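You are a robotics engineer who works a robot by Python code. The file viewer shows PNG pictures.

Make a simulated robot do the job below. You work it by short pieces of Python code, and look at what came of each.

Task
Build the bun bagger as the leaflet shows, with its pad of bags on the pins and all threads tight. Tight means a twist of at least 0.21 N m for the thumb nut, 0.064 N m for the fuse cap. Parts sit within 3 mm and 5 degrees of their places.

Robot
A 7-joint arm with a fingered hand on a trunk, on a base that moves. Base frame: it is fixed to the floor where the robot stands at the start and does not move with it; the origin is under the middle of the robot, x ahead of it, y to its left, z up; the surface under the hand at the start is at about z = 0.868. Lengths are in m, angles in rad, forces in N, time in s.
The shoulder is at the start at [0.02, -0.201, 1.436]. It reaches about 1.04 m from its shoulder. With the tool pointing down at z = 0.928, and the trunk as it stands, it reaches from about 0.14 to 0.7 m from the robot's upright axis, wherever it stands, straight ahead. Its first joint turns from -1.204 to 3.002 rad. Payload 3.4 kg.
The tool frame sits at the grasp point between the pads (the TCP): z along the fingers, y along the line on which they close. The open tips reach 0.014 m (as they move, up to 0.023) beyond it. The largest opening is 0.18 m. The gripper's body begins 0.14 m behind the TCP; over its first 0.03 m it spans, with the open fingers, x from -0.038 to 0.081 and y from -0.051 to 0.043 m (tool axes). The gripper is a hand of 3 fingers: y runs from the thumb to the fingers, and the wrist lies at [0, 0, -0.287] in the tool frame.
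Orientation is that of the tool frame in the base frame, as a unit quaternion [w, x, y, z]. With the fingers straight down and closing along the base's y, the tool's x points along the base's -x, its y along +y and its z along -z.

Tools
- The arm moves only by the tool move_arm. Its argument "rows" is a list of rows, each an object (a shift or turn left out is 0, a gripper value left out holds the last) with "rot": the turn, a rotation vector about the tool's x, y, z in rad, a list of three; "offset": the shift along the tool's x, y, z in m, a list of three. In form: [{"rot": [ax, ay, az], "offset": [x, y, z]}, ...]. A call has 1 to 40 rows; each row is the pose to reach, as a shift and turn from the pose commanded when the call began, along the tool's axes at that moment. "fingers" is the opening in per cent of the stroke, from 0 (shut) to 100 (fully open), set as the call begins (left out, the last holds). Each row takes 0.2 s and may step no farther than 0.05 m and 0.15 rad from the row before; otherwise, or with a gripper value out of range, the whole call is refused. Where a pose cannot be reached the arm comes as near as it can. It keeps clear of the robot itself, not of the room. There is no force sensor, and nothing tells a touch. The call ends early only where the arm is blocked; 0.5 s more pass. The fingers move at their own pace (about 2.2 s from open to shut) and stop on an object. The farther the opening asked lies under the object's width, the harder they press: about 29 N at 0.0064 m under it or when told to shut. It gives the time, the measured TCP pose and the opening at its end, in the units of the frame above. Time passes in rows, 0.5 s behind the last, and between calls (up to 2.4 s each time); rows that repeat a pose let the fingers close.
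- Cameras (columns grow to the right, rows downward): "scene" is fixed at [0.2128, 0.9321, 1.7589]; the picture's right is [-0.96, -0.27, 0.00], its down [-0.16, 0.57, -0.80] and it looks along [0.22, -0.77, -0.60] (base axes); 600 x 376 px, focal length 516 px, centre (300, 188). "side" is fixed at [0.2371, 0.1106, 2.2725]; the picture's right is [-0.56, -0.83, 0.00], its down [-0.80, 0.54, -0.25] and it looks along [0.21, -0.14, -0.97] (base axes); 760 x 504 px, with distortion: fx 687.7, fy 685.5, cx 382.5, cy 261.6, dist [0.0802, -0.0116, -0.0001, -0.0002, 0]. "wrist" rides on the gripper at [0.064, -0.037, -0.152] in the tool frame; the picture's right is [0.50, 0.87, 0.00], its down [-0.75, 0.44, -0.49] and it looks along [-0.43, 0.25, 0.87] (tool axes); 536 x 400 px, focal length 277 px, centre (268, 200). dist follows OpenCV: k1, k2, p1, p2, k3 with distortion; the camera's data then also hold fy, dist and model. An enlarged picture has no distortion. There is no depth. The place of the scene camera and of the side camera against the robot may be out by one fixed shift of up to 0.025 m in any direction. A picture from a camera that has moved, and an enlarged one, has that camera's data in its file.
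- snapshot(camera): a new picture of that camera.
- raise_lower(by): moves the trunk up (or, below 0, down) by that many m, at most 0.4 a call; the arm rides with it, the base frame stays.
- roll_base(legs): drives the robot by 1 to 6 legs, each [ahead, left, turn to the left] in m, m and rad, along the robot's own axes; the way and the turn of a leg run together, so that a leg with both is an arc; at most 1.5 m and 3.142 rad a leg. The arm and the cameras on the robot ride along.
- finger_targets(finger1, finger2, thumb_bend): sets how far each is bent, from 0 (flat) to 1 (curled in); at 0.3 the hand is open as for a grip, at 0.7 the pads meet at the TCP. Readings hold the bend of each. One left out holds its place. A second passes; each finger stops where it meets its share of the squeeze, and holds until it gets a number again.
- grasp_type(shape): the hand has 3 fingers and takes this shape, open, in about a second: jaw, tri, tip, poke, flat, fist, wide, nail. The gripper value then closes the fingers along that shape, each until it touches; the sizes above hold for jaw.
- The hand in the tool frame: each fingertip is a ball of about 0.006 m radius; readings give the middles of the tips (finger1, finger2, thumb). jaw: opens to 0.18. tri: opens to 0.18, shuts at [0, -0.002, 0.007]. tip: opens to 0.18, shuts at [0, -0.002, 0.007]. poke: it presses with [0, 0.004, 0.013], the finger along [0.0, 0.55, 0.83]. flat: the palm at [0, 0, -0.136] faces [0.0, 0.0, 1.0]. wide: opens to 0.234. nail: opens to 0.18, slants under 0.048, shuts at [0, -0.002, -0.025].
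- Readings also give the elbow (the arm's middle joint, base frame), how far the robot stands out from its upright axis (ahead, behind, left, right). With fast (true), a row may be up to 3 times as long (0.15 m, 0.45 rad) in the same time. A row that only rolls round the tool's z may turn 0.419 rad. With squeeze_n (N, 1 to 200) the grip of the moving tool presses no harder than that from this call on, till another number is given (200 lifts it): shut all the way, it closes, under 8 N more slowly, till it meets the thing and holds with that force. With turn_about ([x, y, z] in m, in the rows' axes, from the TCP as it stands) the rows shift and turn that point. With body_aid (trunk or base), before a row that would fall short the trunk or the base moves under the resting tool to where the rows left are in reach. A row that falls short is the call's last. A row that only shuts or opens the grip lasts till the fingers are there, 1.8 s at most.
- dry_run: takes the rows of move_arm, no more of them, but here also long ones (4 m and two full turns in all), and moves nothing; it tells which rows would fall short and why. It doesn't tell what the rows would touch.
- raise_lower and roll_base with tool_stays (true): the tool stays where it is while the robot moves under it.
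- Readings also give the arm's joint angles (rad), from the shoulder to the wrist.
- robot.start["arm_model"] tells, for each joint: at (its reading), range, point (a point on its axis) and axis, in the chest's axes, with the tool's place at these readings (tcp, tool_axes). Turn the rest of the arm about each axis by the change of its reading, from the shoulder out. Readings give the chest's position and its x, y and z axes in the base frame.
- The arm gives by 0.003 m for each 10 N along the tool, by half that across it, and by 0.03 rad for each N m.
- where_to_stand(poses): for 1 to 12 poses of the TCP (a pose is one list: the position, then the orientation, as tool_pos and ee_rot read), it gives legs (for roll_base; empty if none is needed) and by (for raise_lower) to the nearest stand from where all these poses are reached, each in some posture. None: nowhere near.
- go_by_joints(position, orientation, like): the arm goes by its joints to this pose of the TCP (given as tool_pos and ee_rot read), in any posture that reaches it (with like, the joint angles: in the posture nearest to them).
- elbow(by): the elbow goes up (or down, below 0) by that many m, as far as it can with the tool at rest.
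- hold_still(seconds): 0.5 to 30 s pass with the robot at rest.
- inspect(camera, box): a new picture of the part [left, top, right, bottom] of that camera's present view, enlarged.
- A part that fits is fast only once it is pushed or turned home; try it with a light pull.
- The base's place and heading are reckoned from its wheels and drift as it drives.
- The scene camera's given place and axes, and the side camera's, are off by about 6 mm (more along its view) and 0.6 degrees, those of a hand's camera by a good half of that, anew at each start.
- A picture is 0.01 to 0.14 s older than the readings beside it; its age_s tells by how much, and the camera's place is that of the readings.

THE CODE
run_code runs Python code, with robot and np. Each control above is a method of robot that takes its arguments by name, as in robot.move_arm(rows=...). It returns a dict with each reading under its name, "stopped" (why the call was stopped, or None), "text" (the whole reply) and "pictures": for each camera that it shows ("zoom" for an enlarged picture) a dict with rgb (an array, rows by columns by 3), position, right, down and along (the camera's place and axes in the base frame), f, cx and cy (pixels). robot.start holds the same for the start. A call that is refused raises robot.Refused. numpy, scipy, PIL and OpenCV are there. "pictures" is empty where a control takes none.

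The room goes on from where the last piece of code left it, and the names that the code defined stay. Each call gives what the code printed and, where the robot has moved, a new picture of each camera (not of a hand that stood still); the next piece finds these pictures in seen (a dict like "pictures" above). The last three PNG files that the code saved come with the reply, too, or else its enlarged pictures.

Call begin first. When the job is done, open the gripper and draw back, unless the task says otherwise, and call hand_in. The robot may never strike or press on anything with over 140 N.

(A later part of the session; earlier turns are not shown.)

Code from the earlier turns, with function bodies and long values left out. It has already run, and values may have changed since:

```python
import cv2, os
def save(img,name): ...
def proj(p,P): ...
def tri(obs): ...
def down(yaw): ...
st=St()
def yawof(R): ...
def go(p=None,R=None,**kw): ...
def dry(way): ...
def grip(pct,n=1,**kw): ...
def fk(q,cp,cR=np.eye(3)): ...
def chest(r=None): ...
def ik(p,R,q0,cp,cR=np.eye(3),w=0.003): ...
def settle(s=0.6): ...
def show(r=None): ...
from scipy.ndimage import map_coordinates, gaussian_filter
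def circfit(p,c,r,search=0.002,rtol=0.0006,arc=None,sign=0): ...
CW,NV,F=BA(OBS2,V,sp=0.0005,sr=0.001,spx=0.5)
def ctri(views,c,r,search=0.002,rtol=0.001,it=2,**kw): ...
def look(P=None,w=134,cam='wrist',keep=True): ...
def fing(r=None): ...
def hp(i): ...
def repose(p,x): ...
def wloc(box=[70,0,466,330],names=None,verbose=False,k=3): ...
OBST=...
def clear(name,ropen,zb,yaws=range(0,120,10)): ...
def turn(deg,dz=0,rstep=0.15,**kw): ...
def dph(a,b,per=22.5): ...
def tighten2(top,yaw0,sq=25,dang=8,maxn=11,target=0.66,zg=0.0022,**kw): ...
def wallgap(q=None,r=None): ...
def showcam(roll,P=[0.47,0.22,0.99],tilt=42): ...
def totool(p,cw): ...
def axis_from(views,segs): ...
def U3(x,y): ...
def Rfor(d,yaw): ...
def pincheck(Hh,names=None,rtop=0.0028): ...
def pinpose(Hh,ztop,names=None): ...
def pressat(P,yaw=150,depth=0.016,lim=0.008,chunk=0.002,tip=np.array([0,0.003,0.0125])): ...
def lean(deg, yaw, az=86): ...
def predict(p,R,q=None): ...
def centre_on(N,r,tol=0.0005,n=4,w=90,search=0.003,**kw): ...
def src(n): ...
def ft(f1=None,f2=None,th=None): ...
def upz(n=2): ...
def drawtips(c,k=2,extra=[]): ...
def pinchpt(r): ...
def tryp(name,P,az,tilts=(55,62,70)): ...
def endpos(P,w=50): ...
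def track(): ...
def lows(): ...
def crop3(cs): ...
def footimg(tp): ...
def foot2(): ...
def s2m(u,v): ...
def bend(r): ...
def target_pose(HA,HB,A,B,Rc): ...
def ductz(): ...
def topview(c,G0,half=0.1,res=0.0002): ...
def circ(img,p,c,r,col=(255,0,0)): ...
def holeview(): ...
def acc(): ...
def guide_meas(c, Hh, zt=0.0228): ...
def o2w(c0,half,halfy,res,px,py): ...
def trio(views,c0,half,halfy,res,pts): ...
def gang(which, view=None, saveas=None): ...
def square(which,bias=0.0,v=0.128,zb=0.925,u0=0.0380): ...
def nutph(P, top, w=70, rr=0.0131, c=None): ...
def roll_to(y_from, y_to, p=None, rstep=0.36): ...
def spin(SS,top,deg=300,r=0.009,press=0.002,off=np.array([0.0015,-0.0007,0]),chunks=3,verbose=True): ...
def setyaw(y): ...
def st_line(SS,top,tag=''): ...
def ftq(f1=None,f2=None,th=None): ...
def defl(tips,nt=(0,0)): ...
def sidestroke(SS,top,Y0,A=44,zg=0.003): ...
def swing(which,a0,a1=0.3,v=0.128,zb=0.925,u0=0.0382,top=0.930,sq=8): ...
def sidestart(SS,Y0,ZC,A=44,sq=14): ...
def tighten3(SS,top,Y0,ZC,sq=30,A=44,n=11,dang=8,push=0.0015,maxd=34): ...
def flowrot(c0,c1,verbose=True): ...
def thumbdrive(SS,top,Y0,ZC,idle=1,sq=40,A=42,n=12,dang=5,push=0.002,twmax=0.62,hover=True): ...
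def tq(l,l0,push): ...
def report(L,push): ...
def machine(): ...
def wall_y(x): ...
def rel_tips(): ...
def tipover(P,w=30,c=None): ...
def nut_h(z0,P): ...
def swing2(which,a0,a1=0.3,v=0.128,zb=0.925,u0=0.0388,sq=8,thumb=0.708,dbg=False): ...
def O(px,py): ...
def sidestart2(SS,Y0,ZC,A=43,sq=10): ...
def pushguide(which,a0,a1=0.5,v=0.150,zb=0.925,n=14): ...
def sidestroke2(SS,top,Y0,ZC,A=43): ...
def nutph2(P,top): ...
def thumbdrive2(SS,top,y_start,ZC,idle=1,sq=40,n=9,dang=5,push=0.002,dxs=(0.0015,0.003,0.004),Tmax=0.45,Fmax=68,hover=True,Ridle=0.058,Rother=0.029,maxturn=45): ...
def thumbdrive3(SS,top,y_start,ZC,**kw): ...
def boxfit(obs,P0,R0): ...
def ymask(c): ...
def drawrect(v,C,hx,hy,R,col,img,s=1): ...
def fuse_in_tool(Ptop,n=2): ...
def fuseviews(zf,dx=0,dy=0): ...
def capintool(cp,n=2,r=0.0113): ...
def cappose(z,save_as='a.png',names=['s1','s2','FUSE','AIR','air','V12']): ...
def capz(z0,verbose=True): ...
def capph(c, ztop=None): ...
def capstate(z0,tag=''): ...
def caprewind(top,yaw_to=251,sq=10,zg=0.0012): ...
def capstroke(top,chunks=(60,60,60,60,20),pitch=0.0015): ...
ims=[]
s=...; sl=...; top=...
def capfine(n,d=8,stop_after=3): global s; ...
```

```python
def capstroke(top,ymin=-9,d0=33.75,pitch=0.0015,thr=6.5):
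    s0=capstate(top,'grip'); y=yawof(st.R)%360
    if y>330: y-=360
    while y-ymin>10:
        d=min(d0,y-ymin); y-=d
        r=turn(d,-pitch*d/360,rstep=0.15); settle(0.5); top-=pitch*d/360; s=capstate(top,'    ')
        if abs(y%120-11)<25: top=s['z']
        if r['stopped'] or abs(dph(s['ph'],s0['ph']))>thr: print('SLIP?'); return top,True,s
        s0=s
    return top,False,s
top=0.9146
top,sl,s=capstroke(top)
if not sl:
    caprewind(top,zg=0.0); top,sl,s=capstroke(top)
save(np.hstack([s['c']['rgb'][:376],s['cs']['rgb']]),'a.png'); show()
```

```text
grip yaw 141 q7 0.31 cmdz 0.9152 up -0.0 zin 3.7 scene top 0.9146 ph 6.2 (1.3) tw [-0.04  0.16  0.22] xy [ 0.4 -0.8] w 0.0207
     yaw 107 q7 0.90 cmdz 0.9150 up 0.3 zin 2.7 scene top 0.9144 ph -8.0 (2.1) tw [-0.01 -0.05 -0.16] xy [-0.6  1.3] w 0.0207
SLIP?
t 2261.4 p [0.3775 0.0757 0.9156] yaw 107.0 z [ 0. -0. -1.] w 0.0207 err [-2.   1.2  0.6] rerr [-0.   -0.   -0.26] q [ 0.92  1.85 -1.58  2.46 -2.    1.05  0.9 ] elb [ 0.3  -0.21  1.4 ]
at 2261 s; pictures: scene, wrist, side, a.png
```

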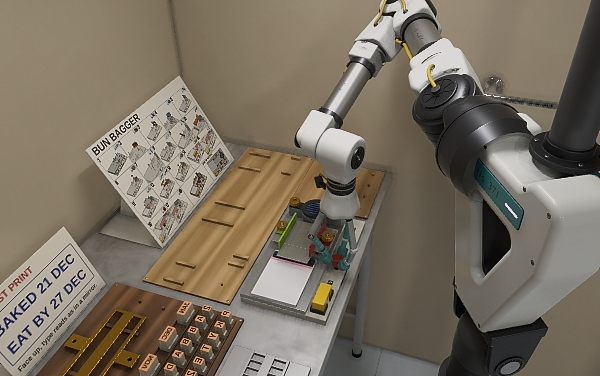

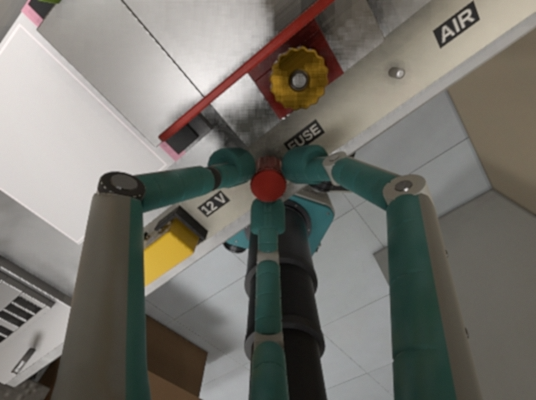

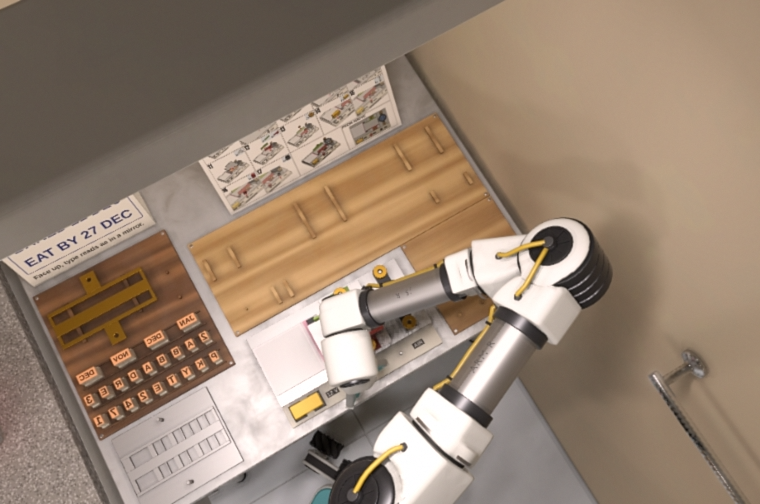

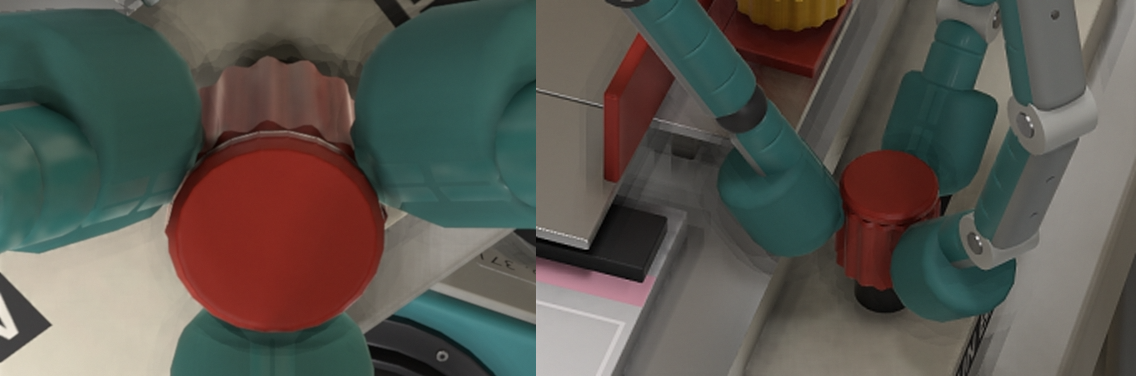

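```python
def capph(c,ztop=None,dbg=False):
    g=c['tp']+c['tR']@np.array([0,0,0.002]); n1,r1,s1=circfit(c,g,0.0114,0.0025,0.0002)
    o=np.array(c['position']); d=n1-o; ot=c['tR'].T@(o-c['tp']); dt=c['tR'].T@d
    k=-(ot[:2]@dt[:2])/(dt[:2]@dt[:2]); top=o+k*d
    az0=np.degrees(np.arctan2(-0.037,0.064)); th=np.radians(az0+np.arange(-33.75,33.75,0.75)); U=np.stack([np.cos(th),np.sin(th),0*th],1)@c['tR'].T
    im=cv2.GaussianBlur(np.sqrt(c['rgb'].astype(np.float32)),(0,0),0.8)
    rs=np.arange(0.0095,0.0140,0.00005)
    A=np.array([np.stack([map_coordinates(im[...,k_],(proj(c,top+[0,0,-0.022]+U*r)-0.5).T[::-1],order=1,mode='nearest') for k_ in range(3)],1) for r in rs])
    G=np.abs(A[4:,:,0]-A[:-4,:,0])+2*np.abs((A[4:,:,0]-A[4:,:,1])-(A[:-4,:,0]-A[:-4,:,1])); rs=rs[2:-2]; G=np.sqrt(G)
    best=(-1,0,0)
    for ph in np.arange(-11.25,11.25,0.375):
        for r0 in np.arange(0.0106,0.0129,0.0001):
            rr=r0+0.00033*np.cos(16*(th-np.radians(ph))); v=map_coordinates(G,[(rr-rs[0])/0.00005,np.arange(len(th))],order=1,mode='nearest').mean()
            if v>best[0]: best=(v,ph,r0)
    return best[1],best[0],(ot+k*dt)[2]
top,sl,s=capstroke(0.9144)
if not sl:
    caprewind(top,zg=0.0); top,sl,s=capstroke(top)
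save(np.hstack([s['c']['rgb'][:376],s['cs']['rgb']]),'a.png'); show()
```

```text
grip yaw 107 q7 0.90 cmdz 0.9150 up 0.3 zin 2.7 scene top 0.9144 ph 10.1 (1.4) tw [-0.01 -0.05 -0.16] xy [-0.6  1.3] w 0.0207
     yaw 74 q7 1.48 cmdz 0.9149 up 0.2 zin 2.7 scene top 0.9141 ph 10.1 (1.6) tw [-0.13  0.19 -0.05] xy [0.4 1.4] w 0.0202
     yaw 40 q7 2.07 cmdz 0.9148 up 0.2 zin 2.4 scene top 0.9143 ph 9.4 (1.7) tw [-0.13  0.21 -0.47] xy [1.1 1.2] w 0.0201
     yaw 6 q7 2.65 cmdz 0.9146 up 1.5 zin 2.3 scene top 0.9140 ph 9.4 (1.6) tw [ 0.14 -0.05 -0.31] xy [1.7 0.5] w 0.02
     yaw 351 q7 2.90 cmdz 0.9146 up 0.7 zin 2.3 scene top 0.9139 ph 7.5 (1.6) tw [ 0.2  -0.14 -0.26] xy [1.2 0.5] w 0.0205
grip yaw 251 q7 -1.55 cmdz 0.9139 up 1.4 zin 1.2 scene top 0.9140 ph -2.2 (1.7) tw [ 0.05 -0.04 -0.33] xy [-0.4 -0.7] w 0.0201
     yaw 217 q7 -0.99 cmdz 0.9138 up 0.2 zin 1.2 scene top 0.9138 ph 5.2 (1.6) tw [0.25 0.09 0.02] xy [0.9 0.8] w 0.0192
SLIP?
t 2279.5 p [0.3777 0.0759 0.9154] yaw 217.2 z [-0.003  0.003 -1.   ] w 0.0192 err [-1.8  1.4  1.6] rerr [ 0.18  0.18 -0.05] q [ 0.81  1.82 -1.52  2.44 -2.03  1.   -0.99] elb [ 0.31 -0.21  1.41]
at 2279 s; pictures: scene, wrist, side, a.png
```

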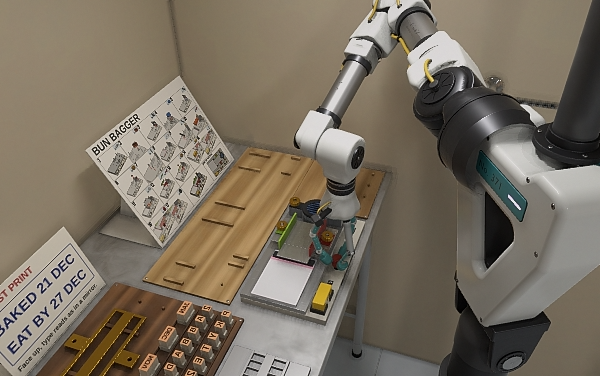

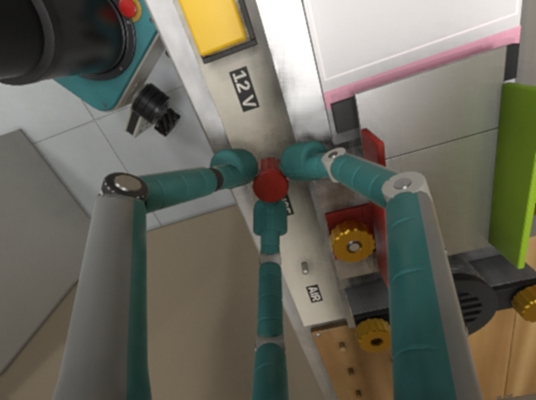

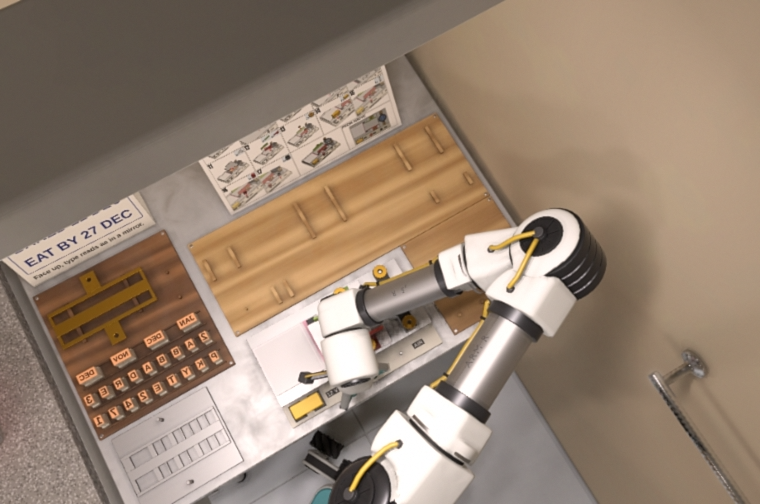

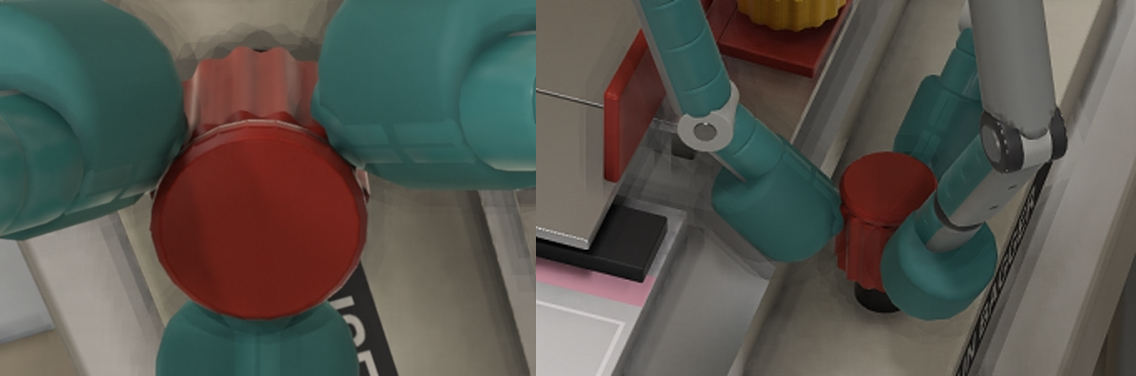

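```python
fing(); ims=[]
def tipaz(): 
    t=np.array(st.r['fingertips']); return np.round(np.degrees(np.arctan2(t[:,1],t[:,0]))-[30,150,-90],0), np.round(np.hypot(t[:,0],t[:,1])*1000,1)
print(tipaz())
for k in range(4):
    turn(8,0,rstep=0.07); settle(0.5); s=capstate(0.9138); print('     abs',round((s['ph']*-1+yawof(st.R))%22.5,1),tipaz()); ims.append(np.vstack([s['c']['rgb'][:,68:468],s['cs']['rgb'][:,100:500]]))
save(np.hstack(ims),'a.png')
```

```text
w 0.0192 bend [0.66, 0.66, 0.66] tips [[0.0154, 0.0057, 0.0068], [-0.0133, 0.0089, 0.0073], [0.0004, -0.0151, 0.0072]]
(array([-10.,  -4.,   2.]), array([16.4, 16. , 15.1]))
 yaw 209 q7 -0.85 cmdz 0.9138 up 0.3 zin 1.5 scene top 0.9137 ph 1.9 (1.5) tw [0.08 0.09 0.12] xy [ 0.4 -0.2] w 0.0196
     abs 4.9 (array([-0., -2.,  2.]), array([16.6, 15. , 15.1]))
 yaw 201 q7 -0.71 cmdz 0.9138 up 1.7 zin 1.6 scene top 0.9138 ph -5.6 (1.4) tw [-0.21 -0.02  0.38] xy [0.2 1. ] w 0.0207
     abs 4.4 (array([-1., -4., -1.]), array([16.8, 15.8, 14.5]))
 yaw 193 q7 -0.58 cmdz 0.9138 up 1.6 zin 2.4 scene top 0.9137 ph 9.0 (1.4) tw [-0.02 -0.09  0.49] xy [ 1.  -0.3] w 0.0207
     abs 4.2 (array([-6., -6., -1.]), array([15.8, 15.4, 14.5]))
 yaw 185 q7 -0.43 cmdz 0.9138 up 1.3 zin -0.4 scene top 0.9138 ph 0.8 (1.3) tw [ 0.06 -0.21  0.03] xy [1.4 1.7] w 0.0191
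     abs 4.5 (array([-16.,  -8.,   0.]), array([14.3, 16.8, 14.7]))
at 2285 s; pictures: scene, wrist, side, a.png
```

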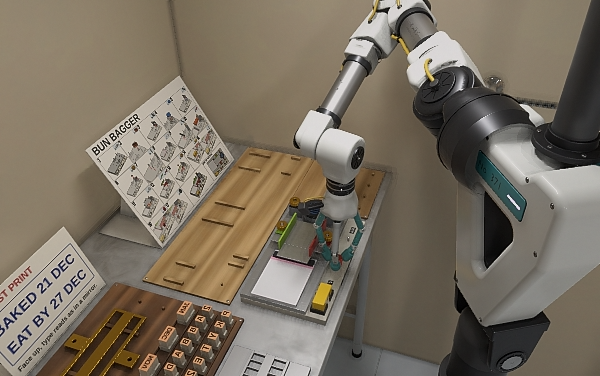

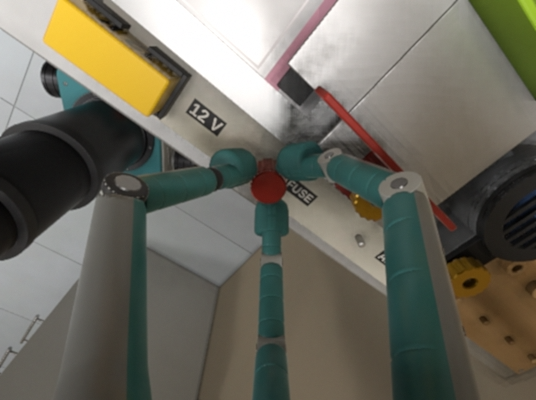

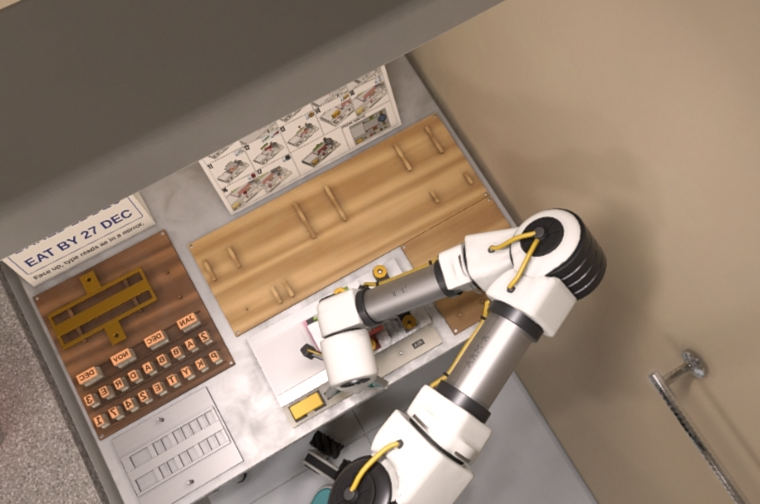

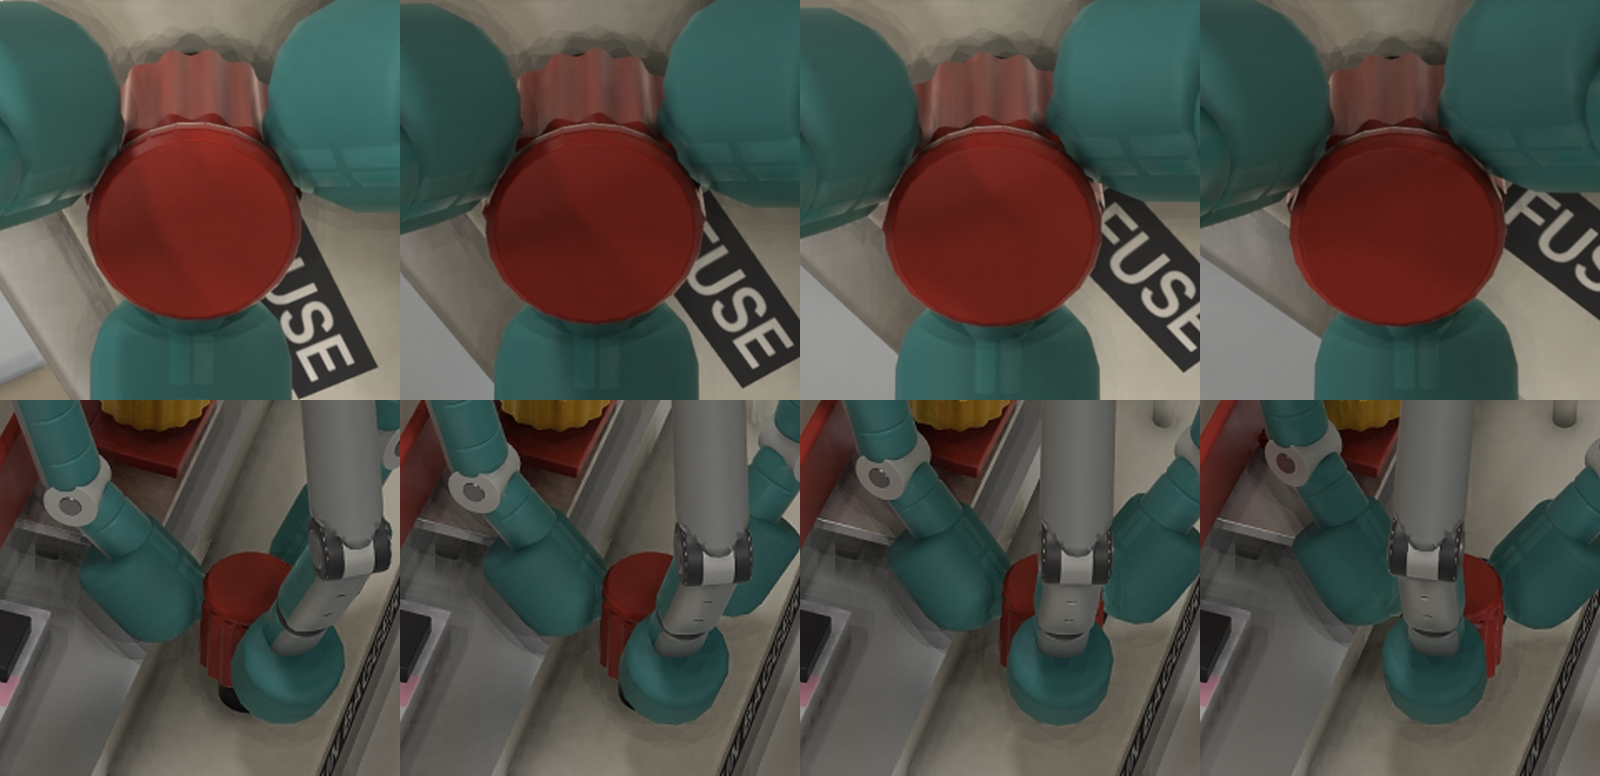

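```python
def absph(s): return (-s['ph']+yawof(st.R))%22.5
top=0.9137
caprewind(top,yaw_to=272,sq=22,zg=-0.0005); fing()
ims=[]; TW=[]
for k in range(9):
    if k: turn(6,0,rstep=0.06); settle(0.5)
    s=capstate(top); TW.append(s['tw']); print('     abs %.1f'%absph(s),tipaz()); 
    if k in (0,3,6,8): ims.append(np.vstack([s['c']['rgb'][:,68:468],s['cs']['rgb'][:,100:500]]))
    if k>3 and np.mean(TW[-3:])-TW[0]>0.75: break
save(np.hstack(ims),'a.png')
```

```text
w 0.0201 bend [0.66, 0.66, 0.66] tips [[0.0137, 0.0088, 0.0074], [-0.0135, 0.0069, 0.0076], [-0.0011, -0.0137, 0.0063]]
 yaw 272 q7 -1.92 cmdz 0.9132 up 0.2 zin 0.5 scene top 0.9139 ph -3.0 (1.7) tw [ 0.16  0.02 -0.48] xy [0.8 0.4] w 0.0201
     abs 5.0 (array([ 3.,  3., -5.]), array([16.3, 15.2, 13.7]))
 yaw 266 q7 -1.81 cmdz 0.9132 up 0.3 zin 1.1 scene top 0.9139 ph -8.6 (1.7) tw [-0.02 -0.   -0.28] xy [ 1.2 -0.3] w 0.0202
     abs 4.6 (array([-2., -2., -5.]), array([14.8, 14.6, 13.7]))
 yaw 260 q7 -1.72 cmdz 0.9132 up 0.6 zin 1.4 scene top 0.9140 ph 8.2 (1.7) tw [0.04 0.06 0.31] xy [ 0.4 -0.8] w 0.0203
     abs 4.2 (array([-5., -7., -5.]), array([16.7, 14.4, 13.7]))
 yaw 254 q7 -1.62 cmdz 0.9132 up 1.0 zin 1.5 scene top 0.9139 ph 2.6 (1.8) tw [0.12 0.12 0.63] xy [ 0.5 -0.4] w 0.0202
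     abs 3.9 (array([-7., -7.,  0.]), array([16.5, 14.4, 14.1]))
 yaw 248 q7 -1.52 cmdz 0.9132 up 1.2 zin 1.5 scene top 0.9139 ph -3.0 (1.7) tw [0.13 0.11 0.88] xy [-0.8 -0.7] w 0.0202
     abs 3.5 (array([ -7., -14.,   0.]), array([16.5, 15. , 14.1]))
at 2299 s; pictures: scene, wrist, side, a.png
```

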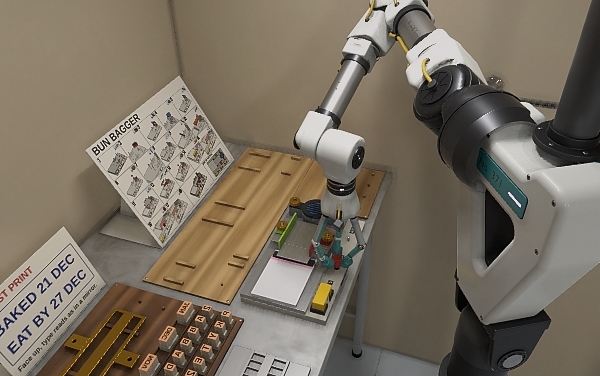

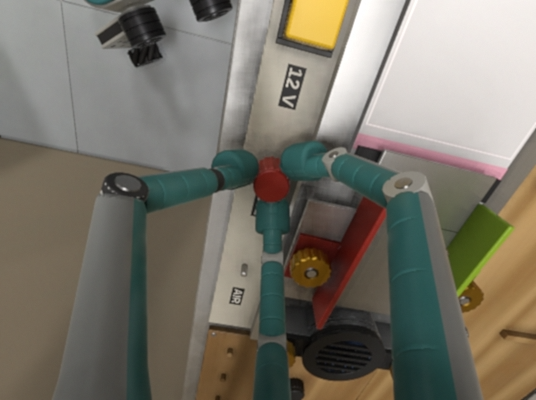

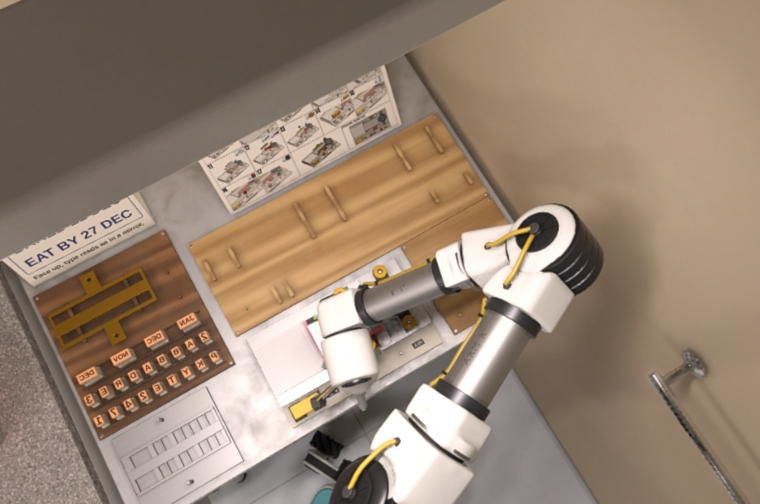

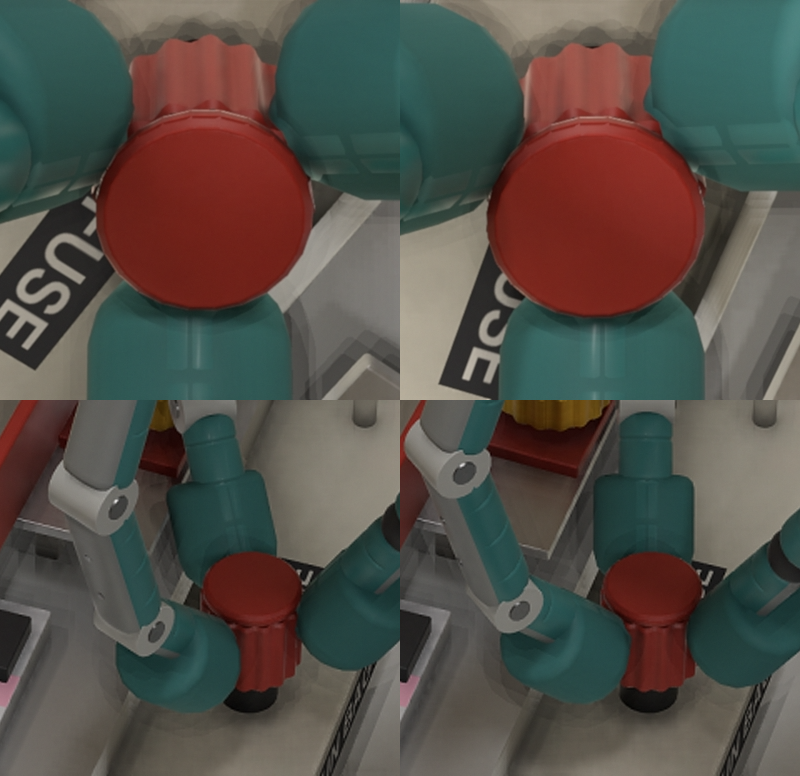

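```python
grip(17,2); settle(0.5); s=capstate(top); print('abs',absph(s))
go(st.p+[0,0,0.02],step=0.008,quiet=True); go(st.p+[0,0,0.025],quiet=True,fingers=40,squeeze_n=10); setyaw(150); settle(0.7); show()
t,c,cs=cappose(0.9138)
cl=wloc([0,0,536,400],['s1','s2','FUSE','AIR','air','V12'],k=2); save(cl['rgb'],'b.png')
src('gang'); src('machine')
```

```text
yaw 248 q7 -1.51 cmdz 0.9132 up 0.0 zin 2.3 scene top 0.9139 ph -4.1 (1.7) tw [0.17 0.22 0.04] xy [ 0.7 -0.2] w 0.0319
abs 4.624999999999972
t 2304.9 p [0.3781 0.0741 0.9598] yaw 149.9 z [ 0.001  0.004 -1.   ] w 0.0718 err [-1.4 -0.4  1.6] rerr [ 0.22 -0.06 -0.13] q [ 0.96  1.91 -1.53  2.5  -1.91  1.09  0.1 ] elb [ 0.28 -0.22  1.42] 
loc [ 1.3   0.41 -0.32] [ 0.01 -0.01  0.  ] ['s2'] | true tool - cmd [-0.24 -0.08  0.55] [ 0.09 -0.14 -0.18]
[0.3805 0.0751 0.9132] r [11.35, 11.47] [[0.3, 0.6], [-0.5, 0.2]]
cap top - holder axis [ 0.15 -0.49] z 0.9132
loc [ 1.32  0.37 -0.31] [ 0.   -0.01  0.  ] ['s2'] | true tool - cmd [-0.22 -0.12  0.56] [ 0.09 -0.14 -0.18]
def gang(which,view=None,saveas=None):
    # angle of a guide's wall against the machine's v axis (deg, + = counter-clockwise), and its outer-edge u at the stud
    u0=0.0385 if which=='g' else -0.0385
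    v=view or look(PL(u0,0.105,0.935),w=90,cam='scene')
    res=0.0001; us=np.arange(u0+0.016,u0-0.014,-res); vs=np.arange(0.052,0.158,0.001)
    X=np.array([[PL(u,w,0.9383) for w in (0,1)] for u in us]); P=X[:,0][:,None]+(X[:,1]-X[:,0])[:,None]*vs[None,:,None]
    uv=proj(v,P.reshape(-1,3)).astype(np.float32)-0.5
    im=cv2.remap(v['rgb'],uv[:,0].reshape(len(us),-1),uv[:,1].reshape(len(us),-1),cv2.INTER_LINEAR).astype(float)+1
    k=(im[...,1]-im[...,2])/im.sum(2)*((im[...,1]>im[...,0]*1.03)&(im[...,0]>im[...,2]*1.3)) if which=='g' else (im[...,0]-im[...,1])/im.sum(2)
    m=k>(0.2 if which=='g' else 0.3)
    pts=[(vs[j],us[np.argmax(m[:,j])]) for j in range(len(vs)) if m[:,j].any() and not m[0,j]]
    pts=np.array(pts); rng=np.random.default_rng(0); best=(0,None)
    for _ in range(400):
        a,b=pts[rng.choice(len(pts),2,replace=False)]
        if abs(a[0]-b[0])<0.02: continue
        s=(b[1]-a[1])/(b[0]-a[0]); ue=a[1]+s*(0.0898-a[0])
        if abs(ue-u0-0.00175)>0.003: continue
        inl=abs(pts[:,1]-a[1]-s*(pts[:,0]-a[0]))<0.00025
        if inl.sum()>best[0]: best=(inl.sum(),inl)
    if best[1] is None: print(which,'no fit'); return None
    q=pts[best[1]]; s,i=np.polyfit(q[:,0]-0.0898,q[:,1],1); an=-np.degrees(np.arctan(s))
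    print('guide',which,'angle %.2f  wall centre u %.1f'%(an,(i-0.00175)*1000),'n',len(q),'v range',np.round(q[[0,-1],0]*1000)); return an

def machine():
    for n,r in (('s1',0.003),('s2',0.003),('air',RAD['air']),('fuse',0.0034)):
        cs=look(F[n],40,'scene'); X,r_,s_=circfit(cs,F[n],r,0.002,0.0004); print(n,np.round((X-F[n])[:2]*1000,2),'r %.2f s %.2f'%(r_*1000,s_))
at 2305 s; pictures: scene, wrist, side, a.png, b.png
```

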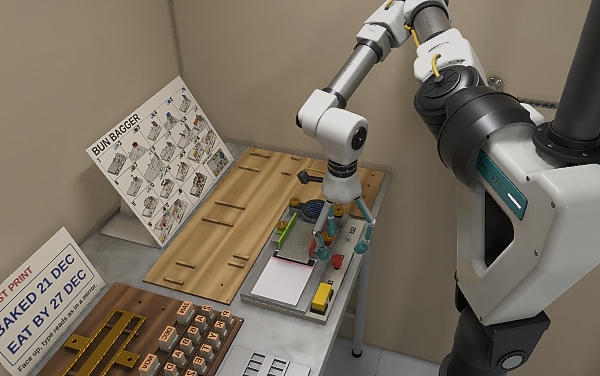

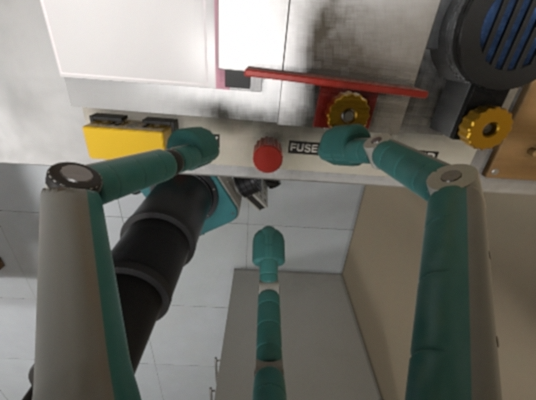

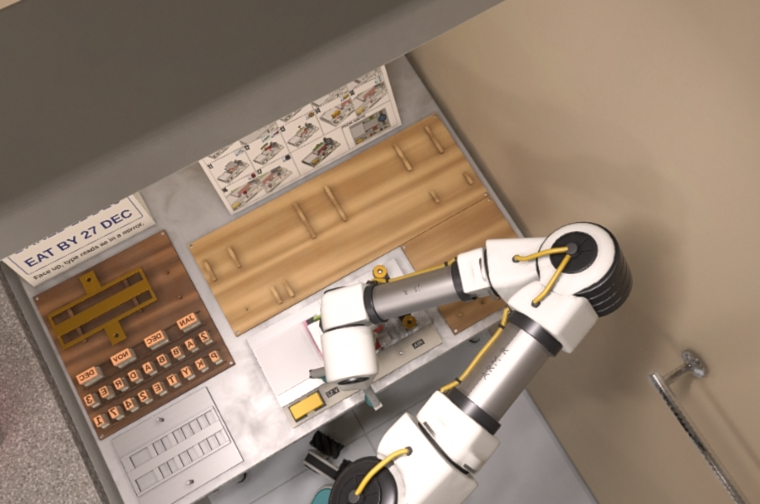

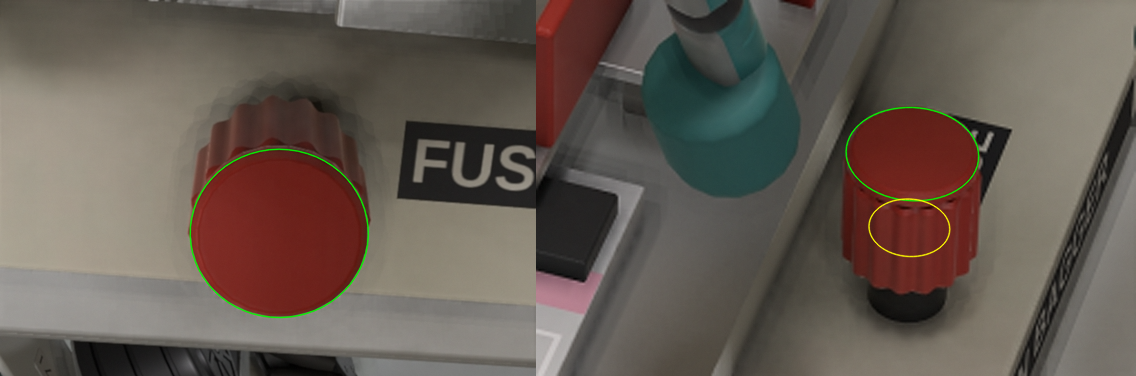

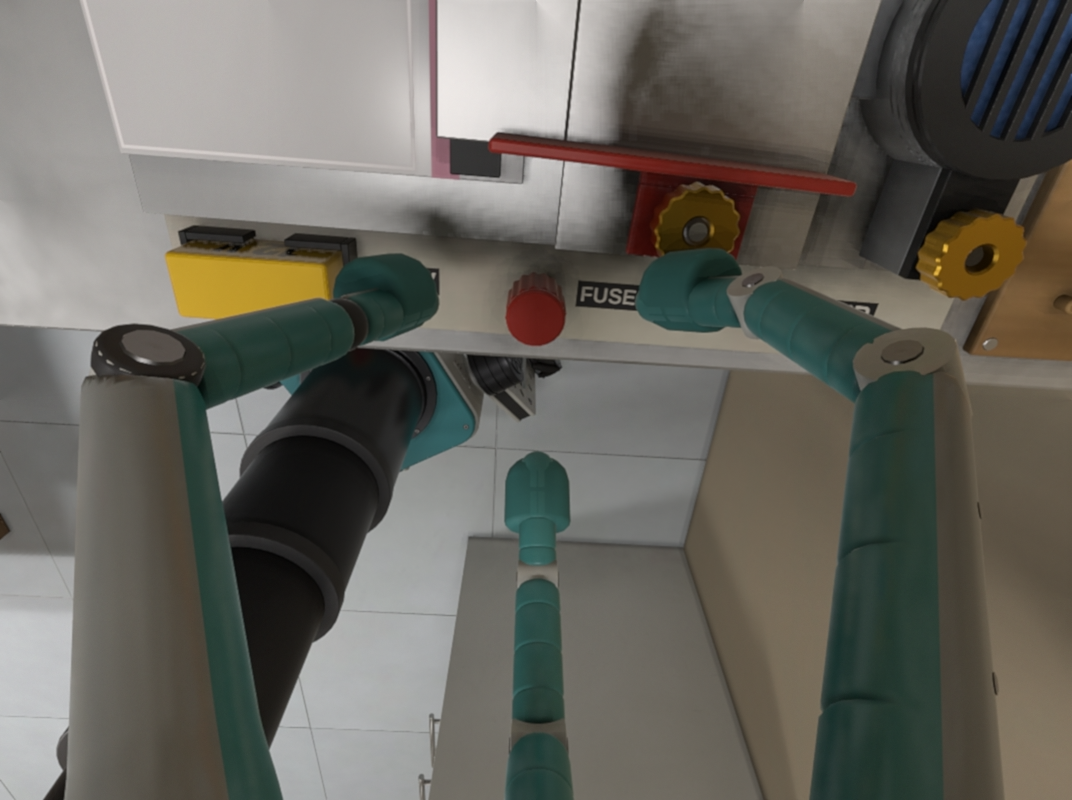

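```python
AS=F['air'].copy()
go([0.385,0.0,0.985],quiet=True); go([AS[0],AS[1],0.965],down(200),quiet=True,fingers=30); settle(0.7); show()
cl=wloc([0,0,536,400],['s1','s2','FUSE','AIR','air','V12'],k=2)
c=repose(look(AS,70),cl['x']); cs=look(AS+[0.01,-0.01,0.005],70,'scene'); cs2=look(AS,30,'scene')
a_,ra=ctri([c,cs2],AS,0.0028,0.0015,0.0005)
save(np.hstack([c['rgb'][:376],cs2['rgb']]),'a.png'); save(cl['rgb'],'b.png'); save(cs['rgb'],'c.png')
for yw in (120,150,180): predict(F['knob']+[0,0,0.003],down(yw))
```

```text
t 2309.1 p [ 0.3714 -0.0221  0.9667] yaw 200.0 z [ 0.004 -0.001 -1.   ] w 0.0532 err [-1.1  1.7  1.7] rerr [-0.07 -0.25  0.04] q [ 0.84  2.22 -1.6   2.39 -1.76  0.83 -1.21] elb [ 0.19 -0.21  1.5 ] 
loc [0.58 1.81 0.51] [ 0.01 -0.01  0.03] ['s2', 'FUSE', 'AIR', 'air'] | true tool - cmd [0.25 1.51 1.83] [-0.05 -0.23 -0.07]
[ 0.3726 -0.024   0.8902] r [2.98, 2.93] [[-0.3, 0.8], [-0.6, 0.2]]
ik err 0.0001 [ 0.97  2.05 -1.91  1.65 -1.25  0.7  -0.66] {'house': 0.072, 'elbow': 0.044, 'palm': 0.123, 'cam': 0.117, 'knuck': 0.097}
ik err 0.0002 [ 0.99  2.05 -1.92  1.65 -1.27  0.71 -1.17] {'house': 0.073, 'elbow': 0.043, 'palm': 0.124, 'cam': 0.161, 'knuck': 0.109}
ik err 0.0003 [ 1.02  2.06 -1.92  1.65 -1.29  0.72 -1.69] {'house': 0.073, 'elbow': 0.042, 'palm': 0.124, 'cam': 0.204, 'knuck': 0.128}
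at 2309 s; pictures: scene, wrist, side, a.png, b.png, c.png
```

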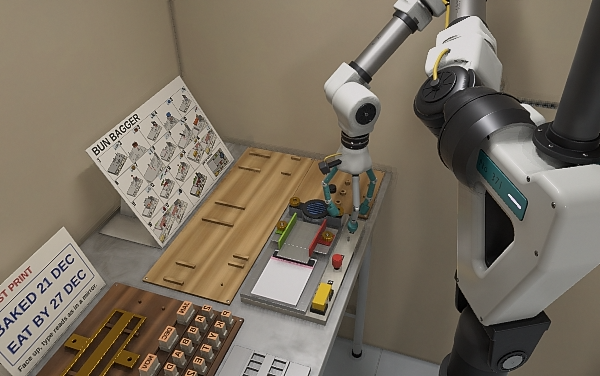

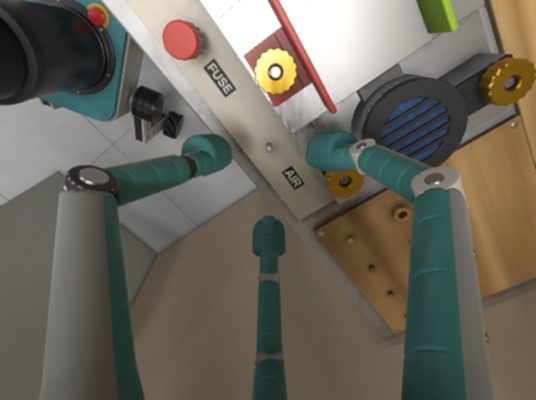

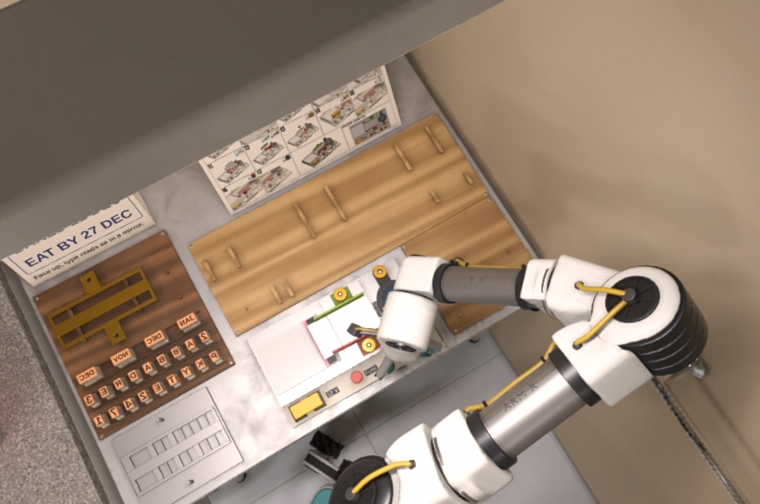

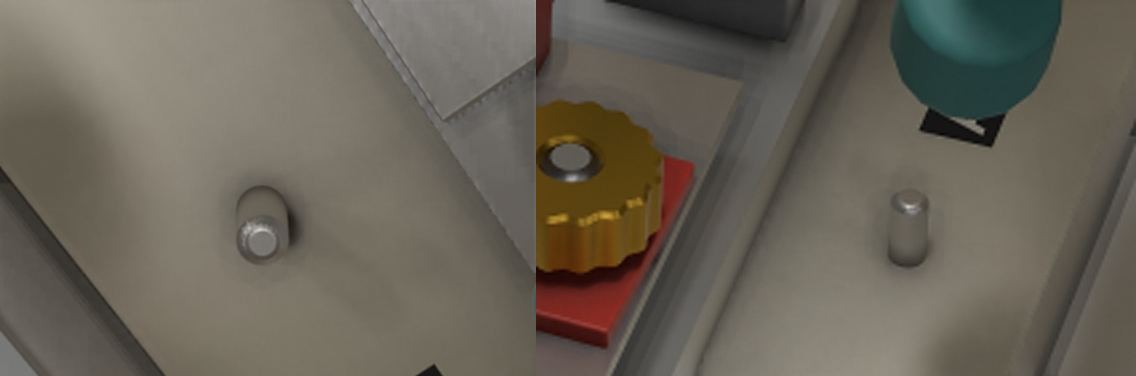

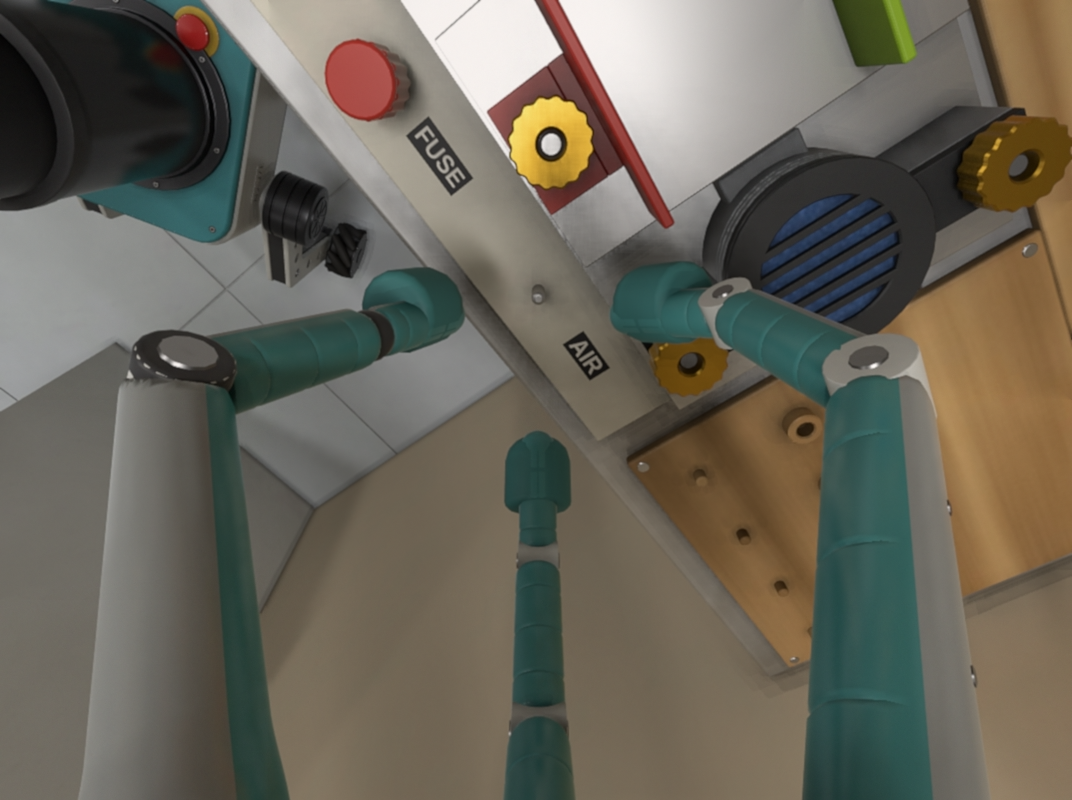

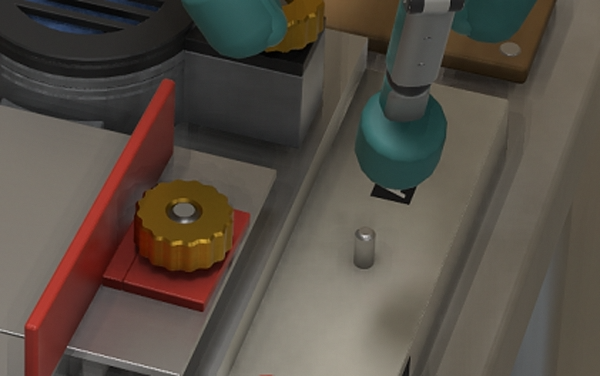

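```python
AS=a_.copy(); print(wallgap()); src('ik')
rng=np.random.default_rng(1)
def worst(p,R,n=60):
    out=[]
    for i in range(n):
        q0=np.array(st.r['joint angles'])+rng.normal(0,0.5,7)*[1.5,1,1.5,0.2,1,1,0]
        try: q,e=ik(np.array(p),R,q0,*chest(),w=0.001)
        except Exception as ex: continue
        if e<0.003:
            g=wallgap(q); pts=fk(q,*chest())[2]; out.append((g['elbow'],g['house'],np.round(pts[3],2).tolist(),np.round(q,2).tolist()))
    out.sort(); return out
for p in ([0.46,-0.2275,0.886],[0.46,-0.2275,0.97],[0.41,-0.12,0.98]):
    o=worst(p,down(150),30); print(p,len(o),o[0],min(x[1] for x in o))
```

```text
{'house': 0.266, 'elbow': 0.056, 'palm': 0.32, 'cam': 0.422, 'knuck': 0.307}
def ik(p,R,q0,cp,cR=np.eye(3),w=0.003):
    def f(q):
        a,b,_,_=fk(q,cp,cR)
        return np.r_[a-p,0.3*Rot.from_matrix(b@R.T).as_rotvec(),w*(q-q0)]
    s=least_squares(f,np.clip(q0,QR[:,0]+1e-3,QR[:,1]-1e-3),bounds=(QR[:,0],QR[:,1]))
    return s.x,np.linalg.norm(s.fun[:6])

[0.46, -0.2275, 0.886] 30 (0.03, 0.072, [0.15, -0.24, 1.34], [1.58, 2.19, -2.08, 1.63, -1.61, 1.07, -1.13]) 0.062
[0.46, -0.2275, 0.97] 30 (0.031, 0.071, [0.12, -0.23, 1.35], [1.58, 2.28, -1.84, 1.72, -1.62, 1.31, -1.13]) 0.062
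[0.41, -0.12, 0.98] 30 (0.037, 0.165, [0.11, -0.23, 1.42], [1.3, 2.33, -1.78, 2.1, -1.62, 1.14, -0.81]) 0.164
at 2309 s; pictures: none, as the robot has not moved
```

```python
cs=look(AS,600,'scene'); sd=look(AS,760,'side')
X,e=tri([(cs,495,82),(sd,694,362)]); print('fitting',X,e)
KN=np.array([0.4594,-0.2270,0.8815])
dry([([0.41,-0.12,0.985],down(170)),(KN+[0,0,0.08],down(150)),(KN,down(150))])
clear('knob',0.024,0.878,range(100,220,10))
```

```text
fitting [ 0.08253303 -0.36176819  1.18536126] [array([-0.8, -0. ]), array([0.8, 1. ])]
every row is in reach
fingertips at the last pose, as now bent (base frame): [[0.475, -0.255, 0.875], [0.424, -0.226, 0.875], [0.475, -0.198, 0.876]]
knob 100:-3pin2 110:3pin2 120:-0ring2 130:-5ring2 140:-8ring2 150:-8ring2 160:-6ring2 170:-1ring2 180:3ring2 190:5pin2 200:-2pin2 210:-6pin2
at 2309 s; pictures: scene, wrist, side, 6059_zoom.png, 6060_zoom.png
```

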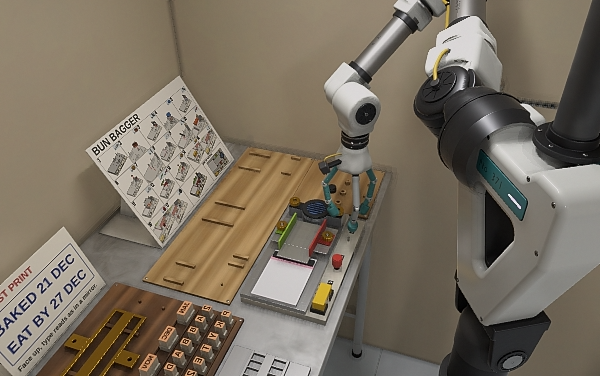

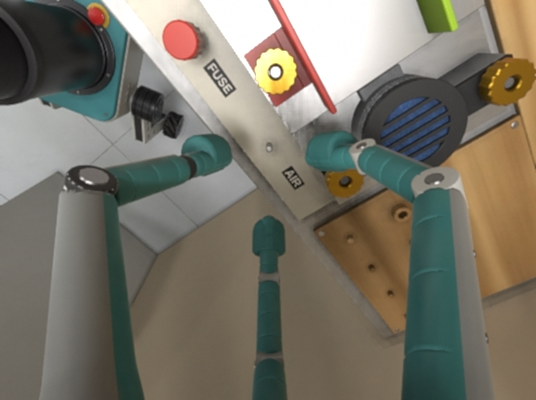

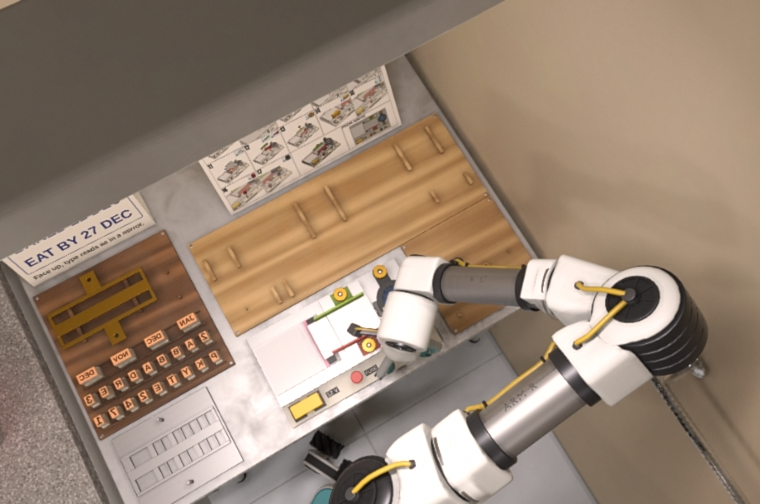

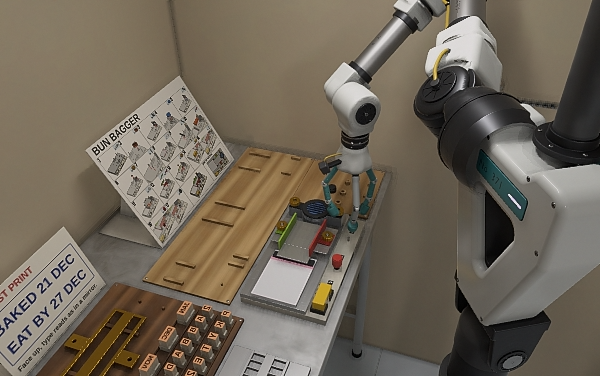

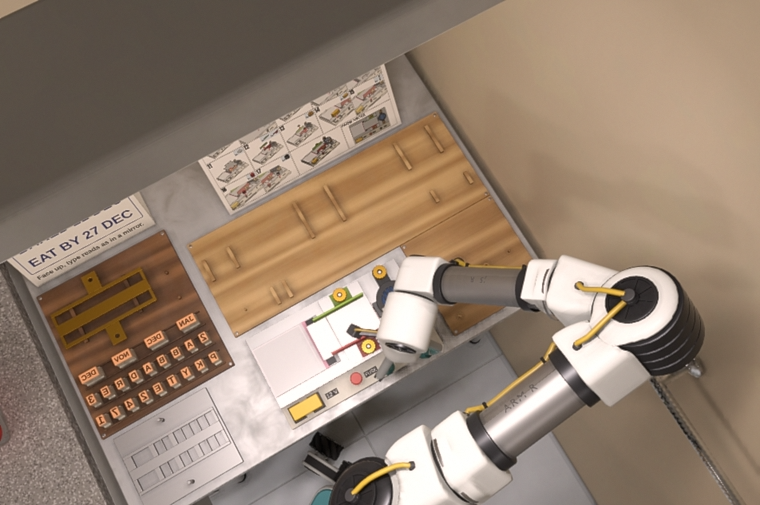

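```python
OBST.pop('pin1',None); OBST.pop('pin2',None); OBST.pop('cap',None)
go(st.p+[0,0,0.02],quiet=True); go([0.41,-0.12,0.985],down(200),step=0.03,quiet=True); print(wallgap())
go([KN[0],KN[1],0.975],down(201),step=0.025,quiet=True,fingers=21); print(wallgap())
go([KN[0],KN[1],0.915],step=0.02,quiet=True); settle(0.7); show(); print(wallgap())
c=look(KN,100); cs=look(KN,50,'scene'); kn,rk=ctri([c,cs],KN,0.0125,0.003,0.0008)
save(np.hstack([circ(c['rgb'].copy(),c,kn,rk,(0,255,0))[:376],circ(cs['rgb'].copy(),cs,kn,rk,(0,255,0))]),'a.png')
```

```text
{'house': 0.167, 'elbow': 0.058, 'palm': 0.226, 'cam': 0.328, 'knuck': 0.213}
{'house': 0.071, 'elbow': 0.045, 'palm': 0.122, 'cam': 0.225, 'knuck': 0.111}
t 2314.5 p [ 0.4579 -0.2263  0.9153] yaw 200.9 z [ 0.002 -0.002 -1.   ] w 0.0372 err [-1.5  0.7  0.3] rerr [-0.09 -0.13 -0.13] q [ 1.01  2.14 -1.86  1.71 -1.31  0.78 -2.04] elb [ 0.19 -0.22  1.45] 
{'house': 0.073, 'elbow': 0.04, 'palm': 0.122, 'cam': 0.225, 'knuck': 0.11}
[ 0.4608 -0.2285  0.8825] r [12.68, 12.13] [[-0.8, 2.1], [-1.2, 0.5]]
at 2315 s; pictures: scene, wrist, side, a.png
```

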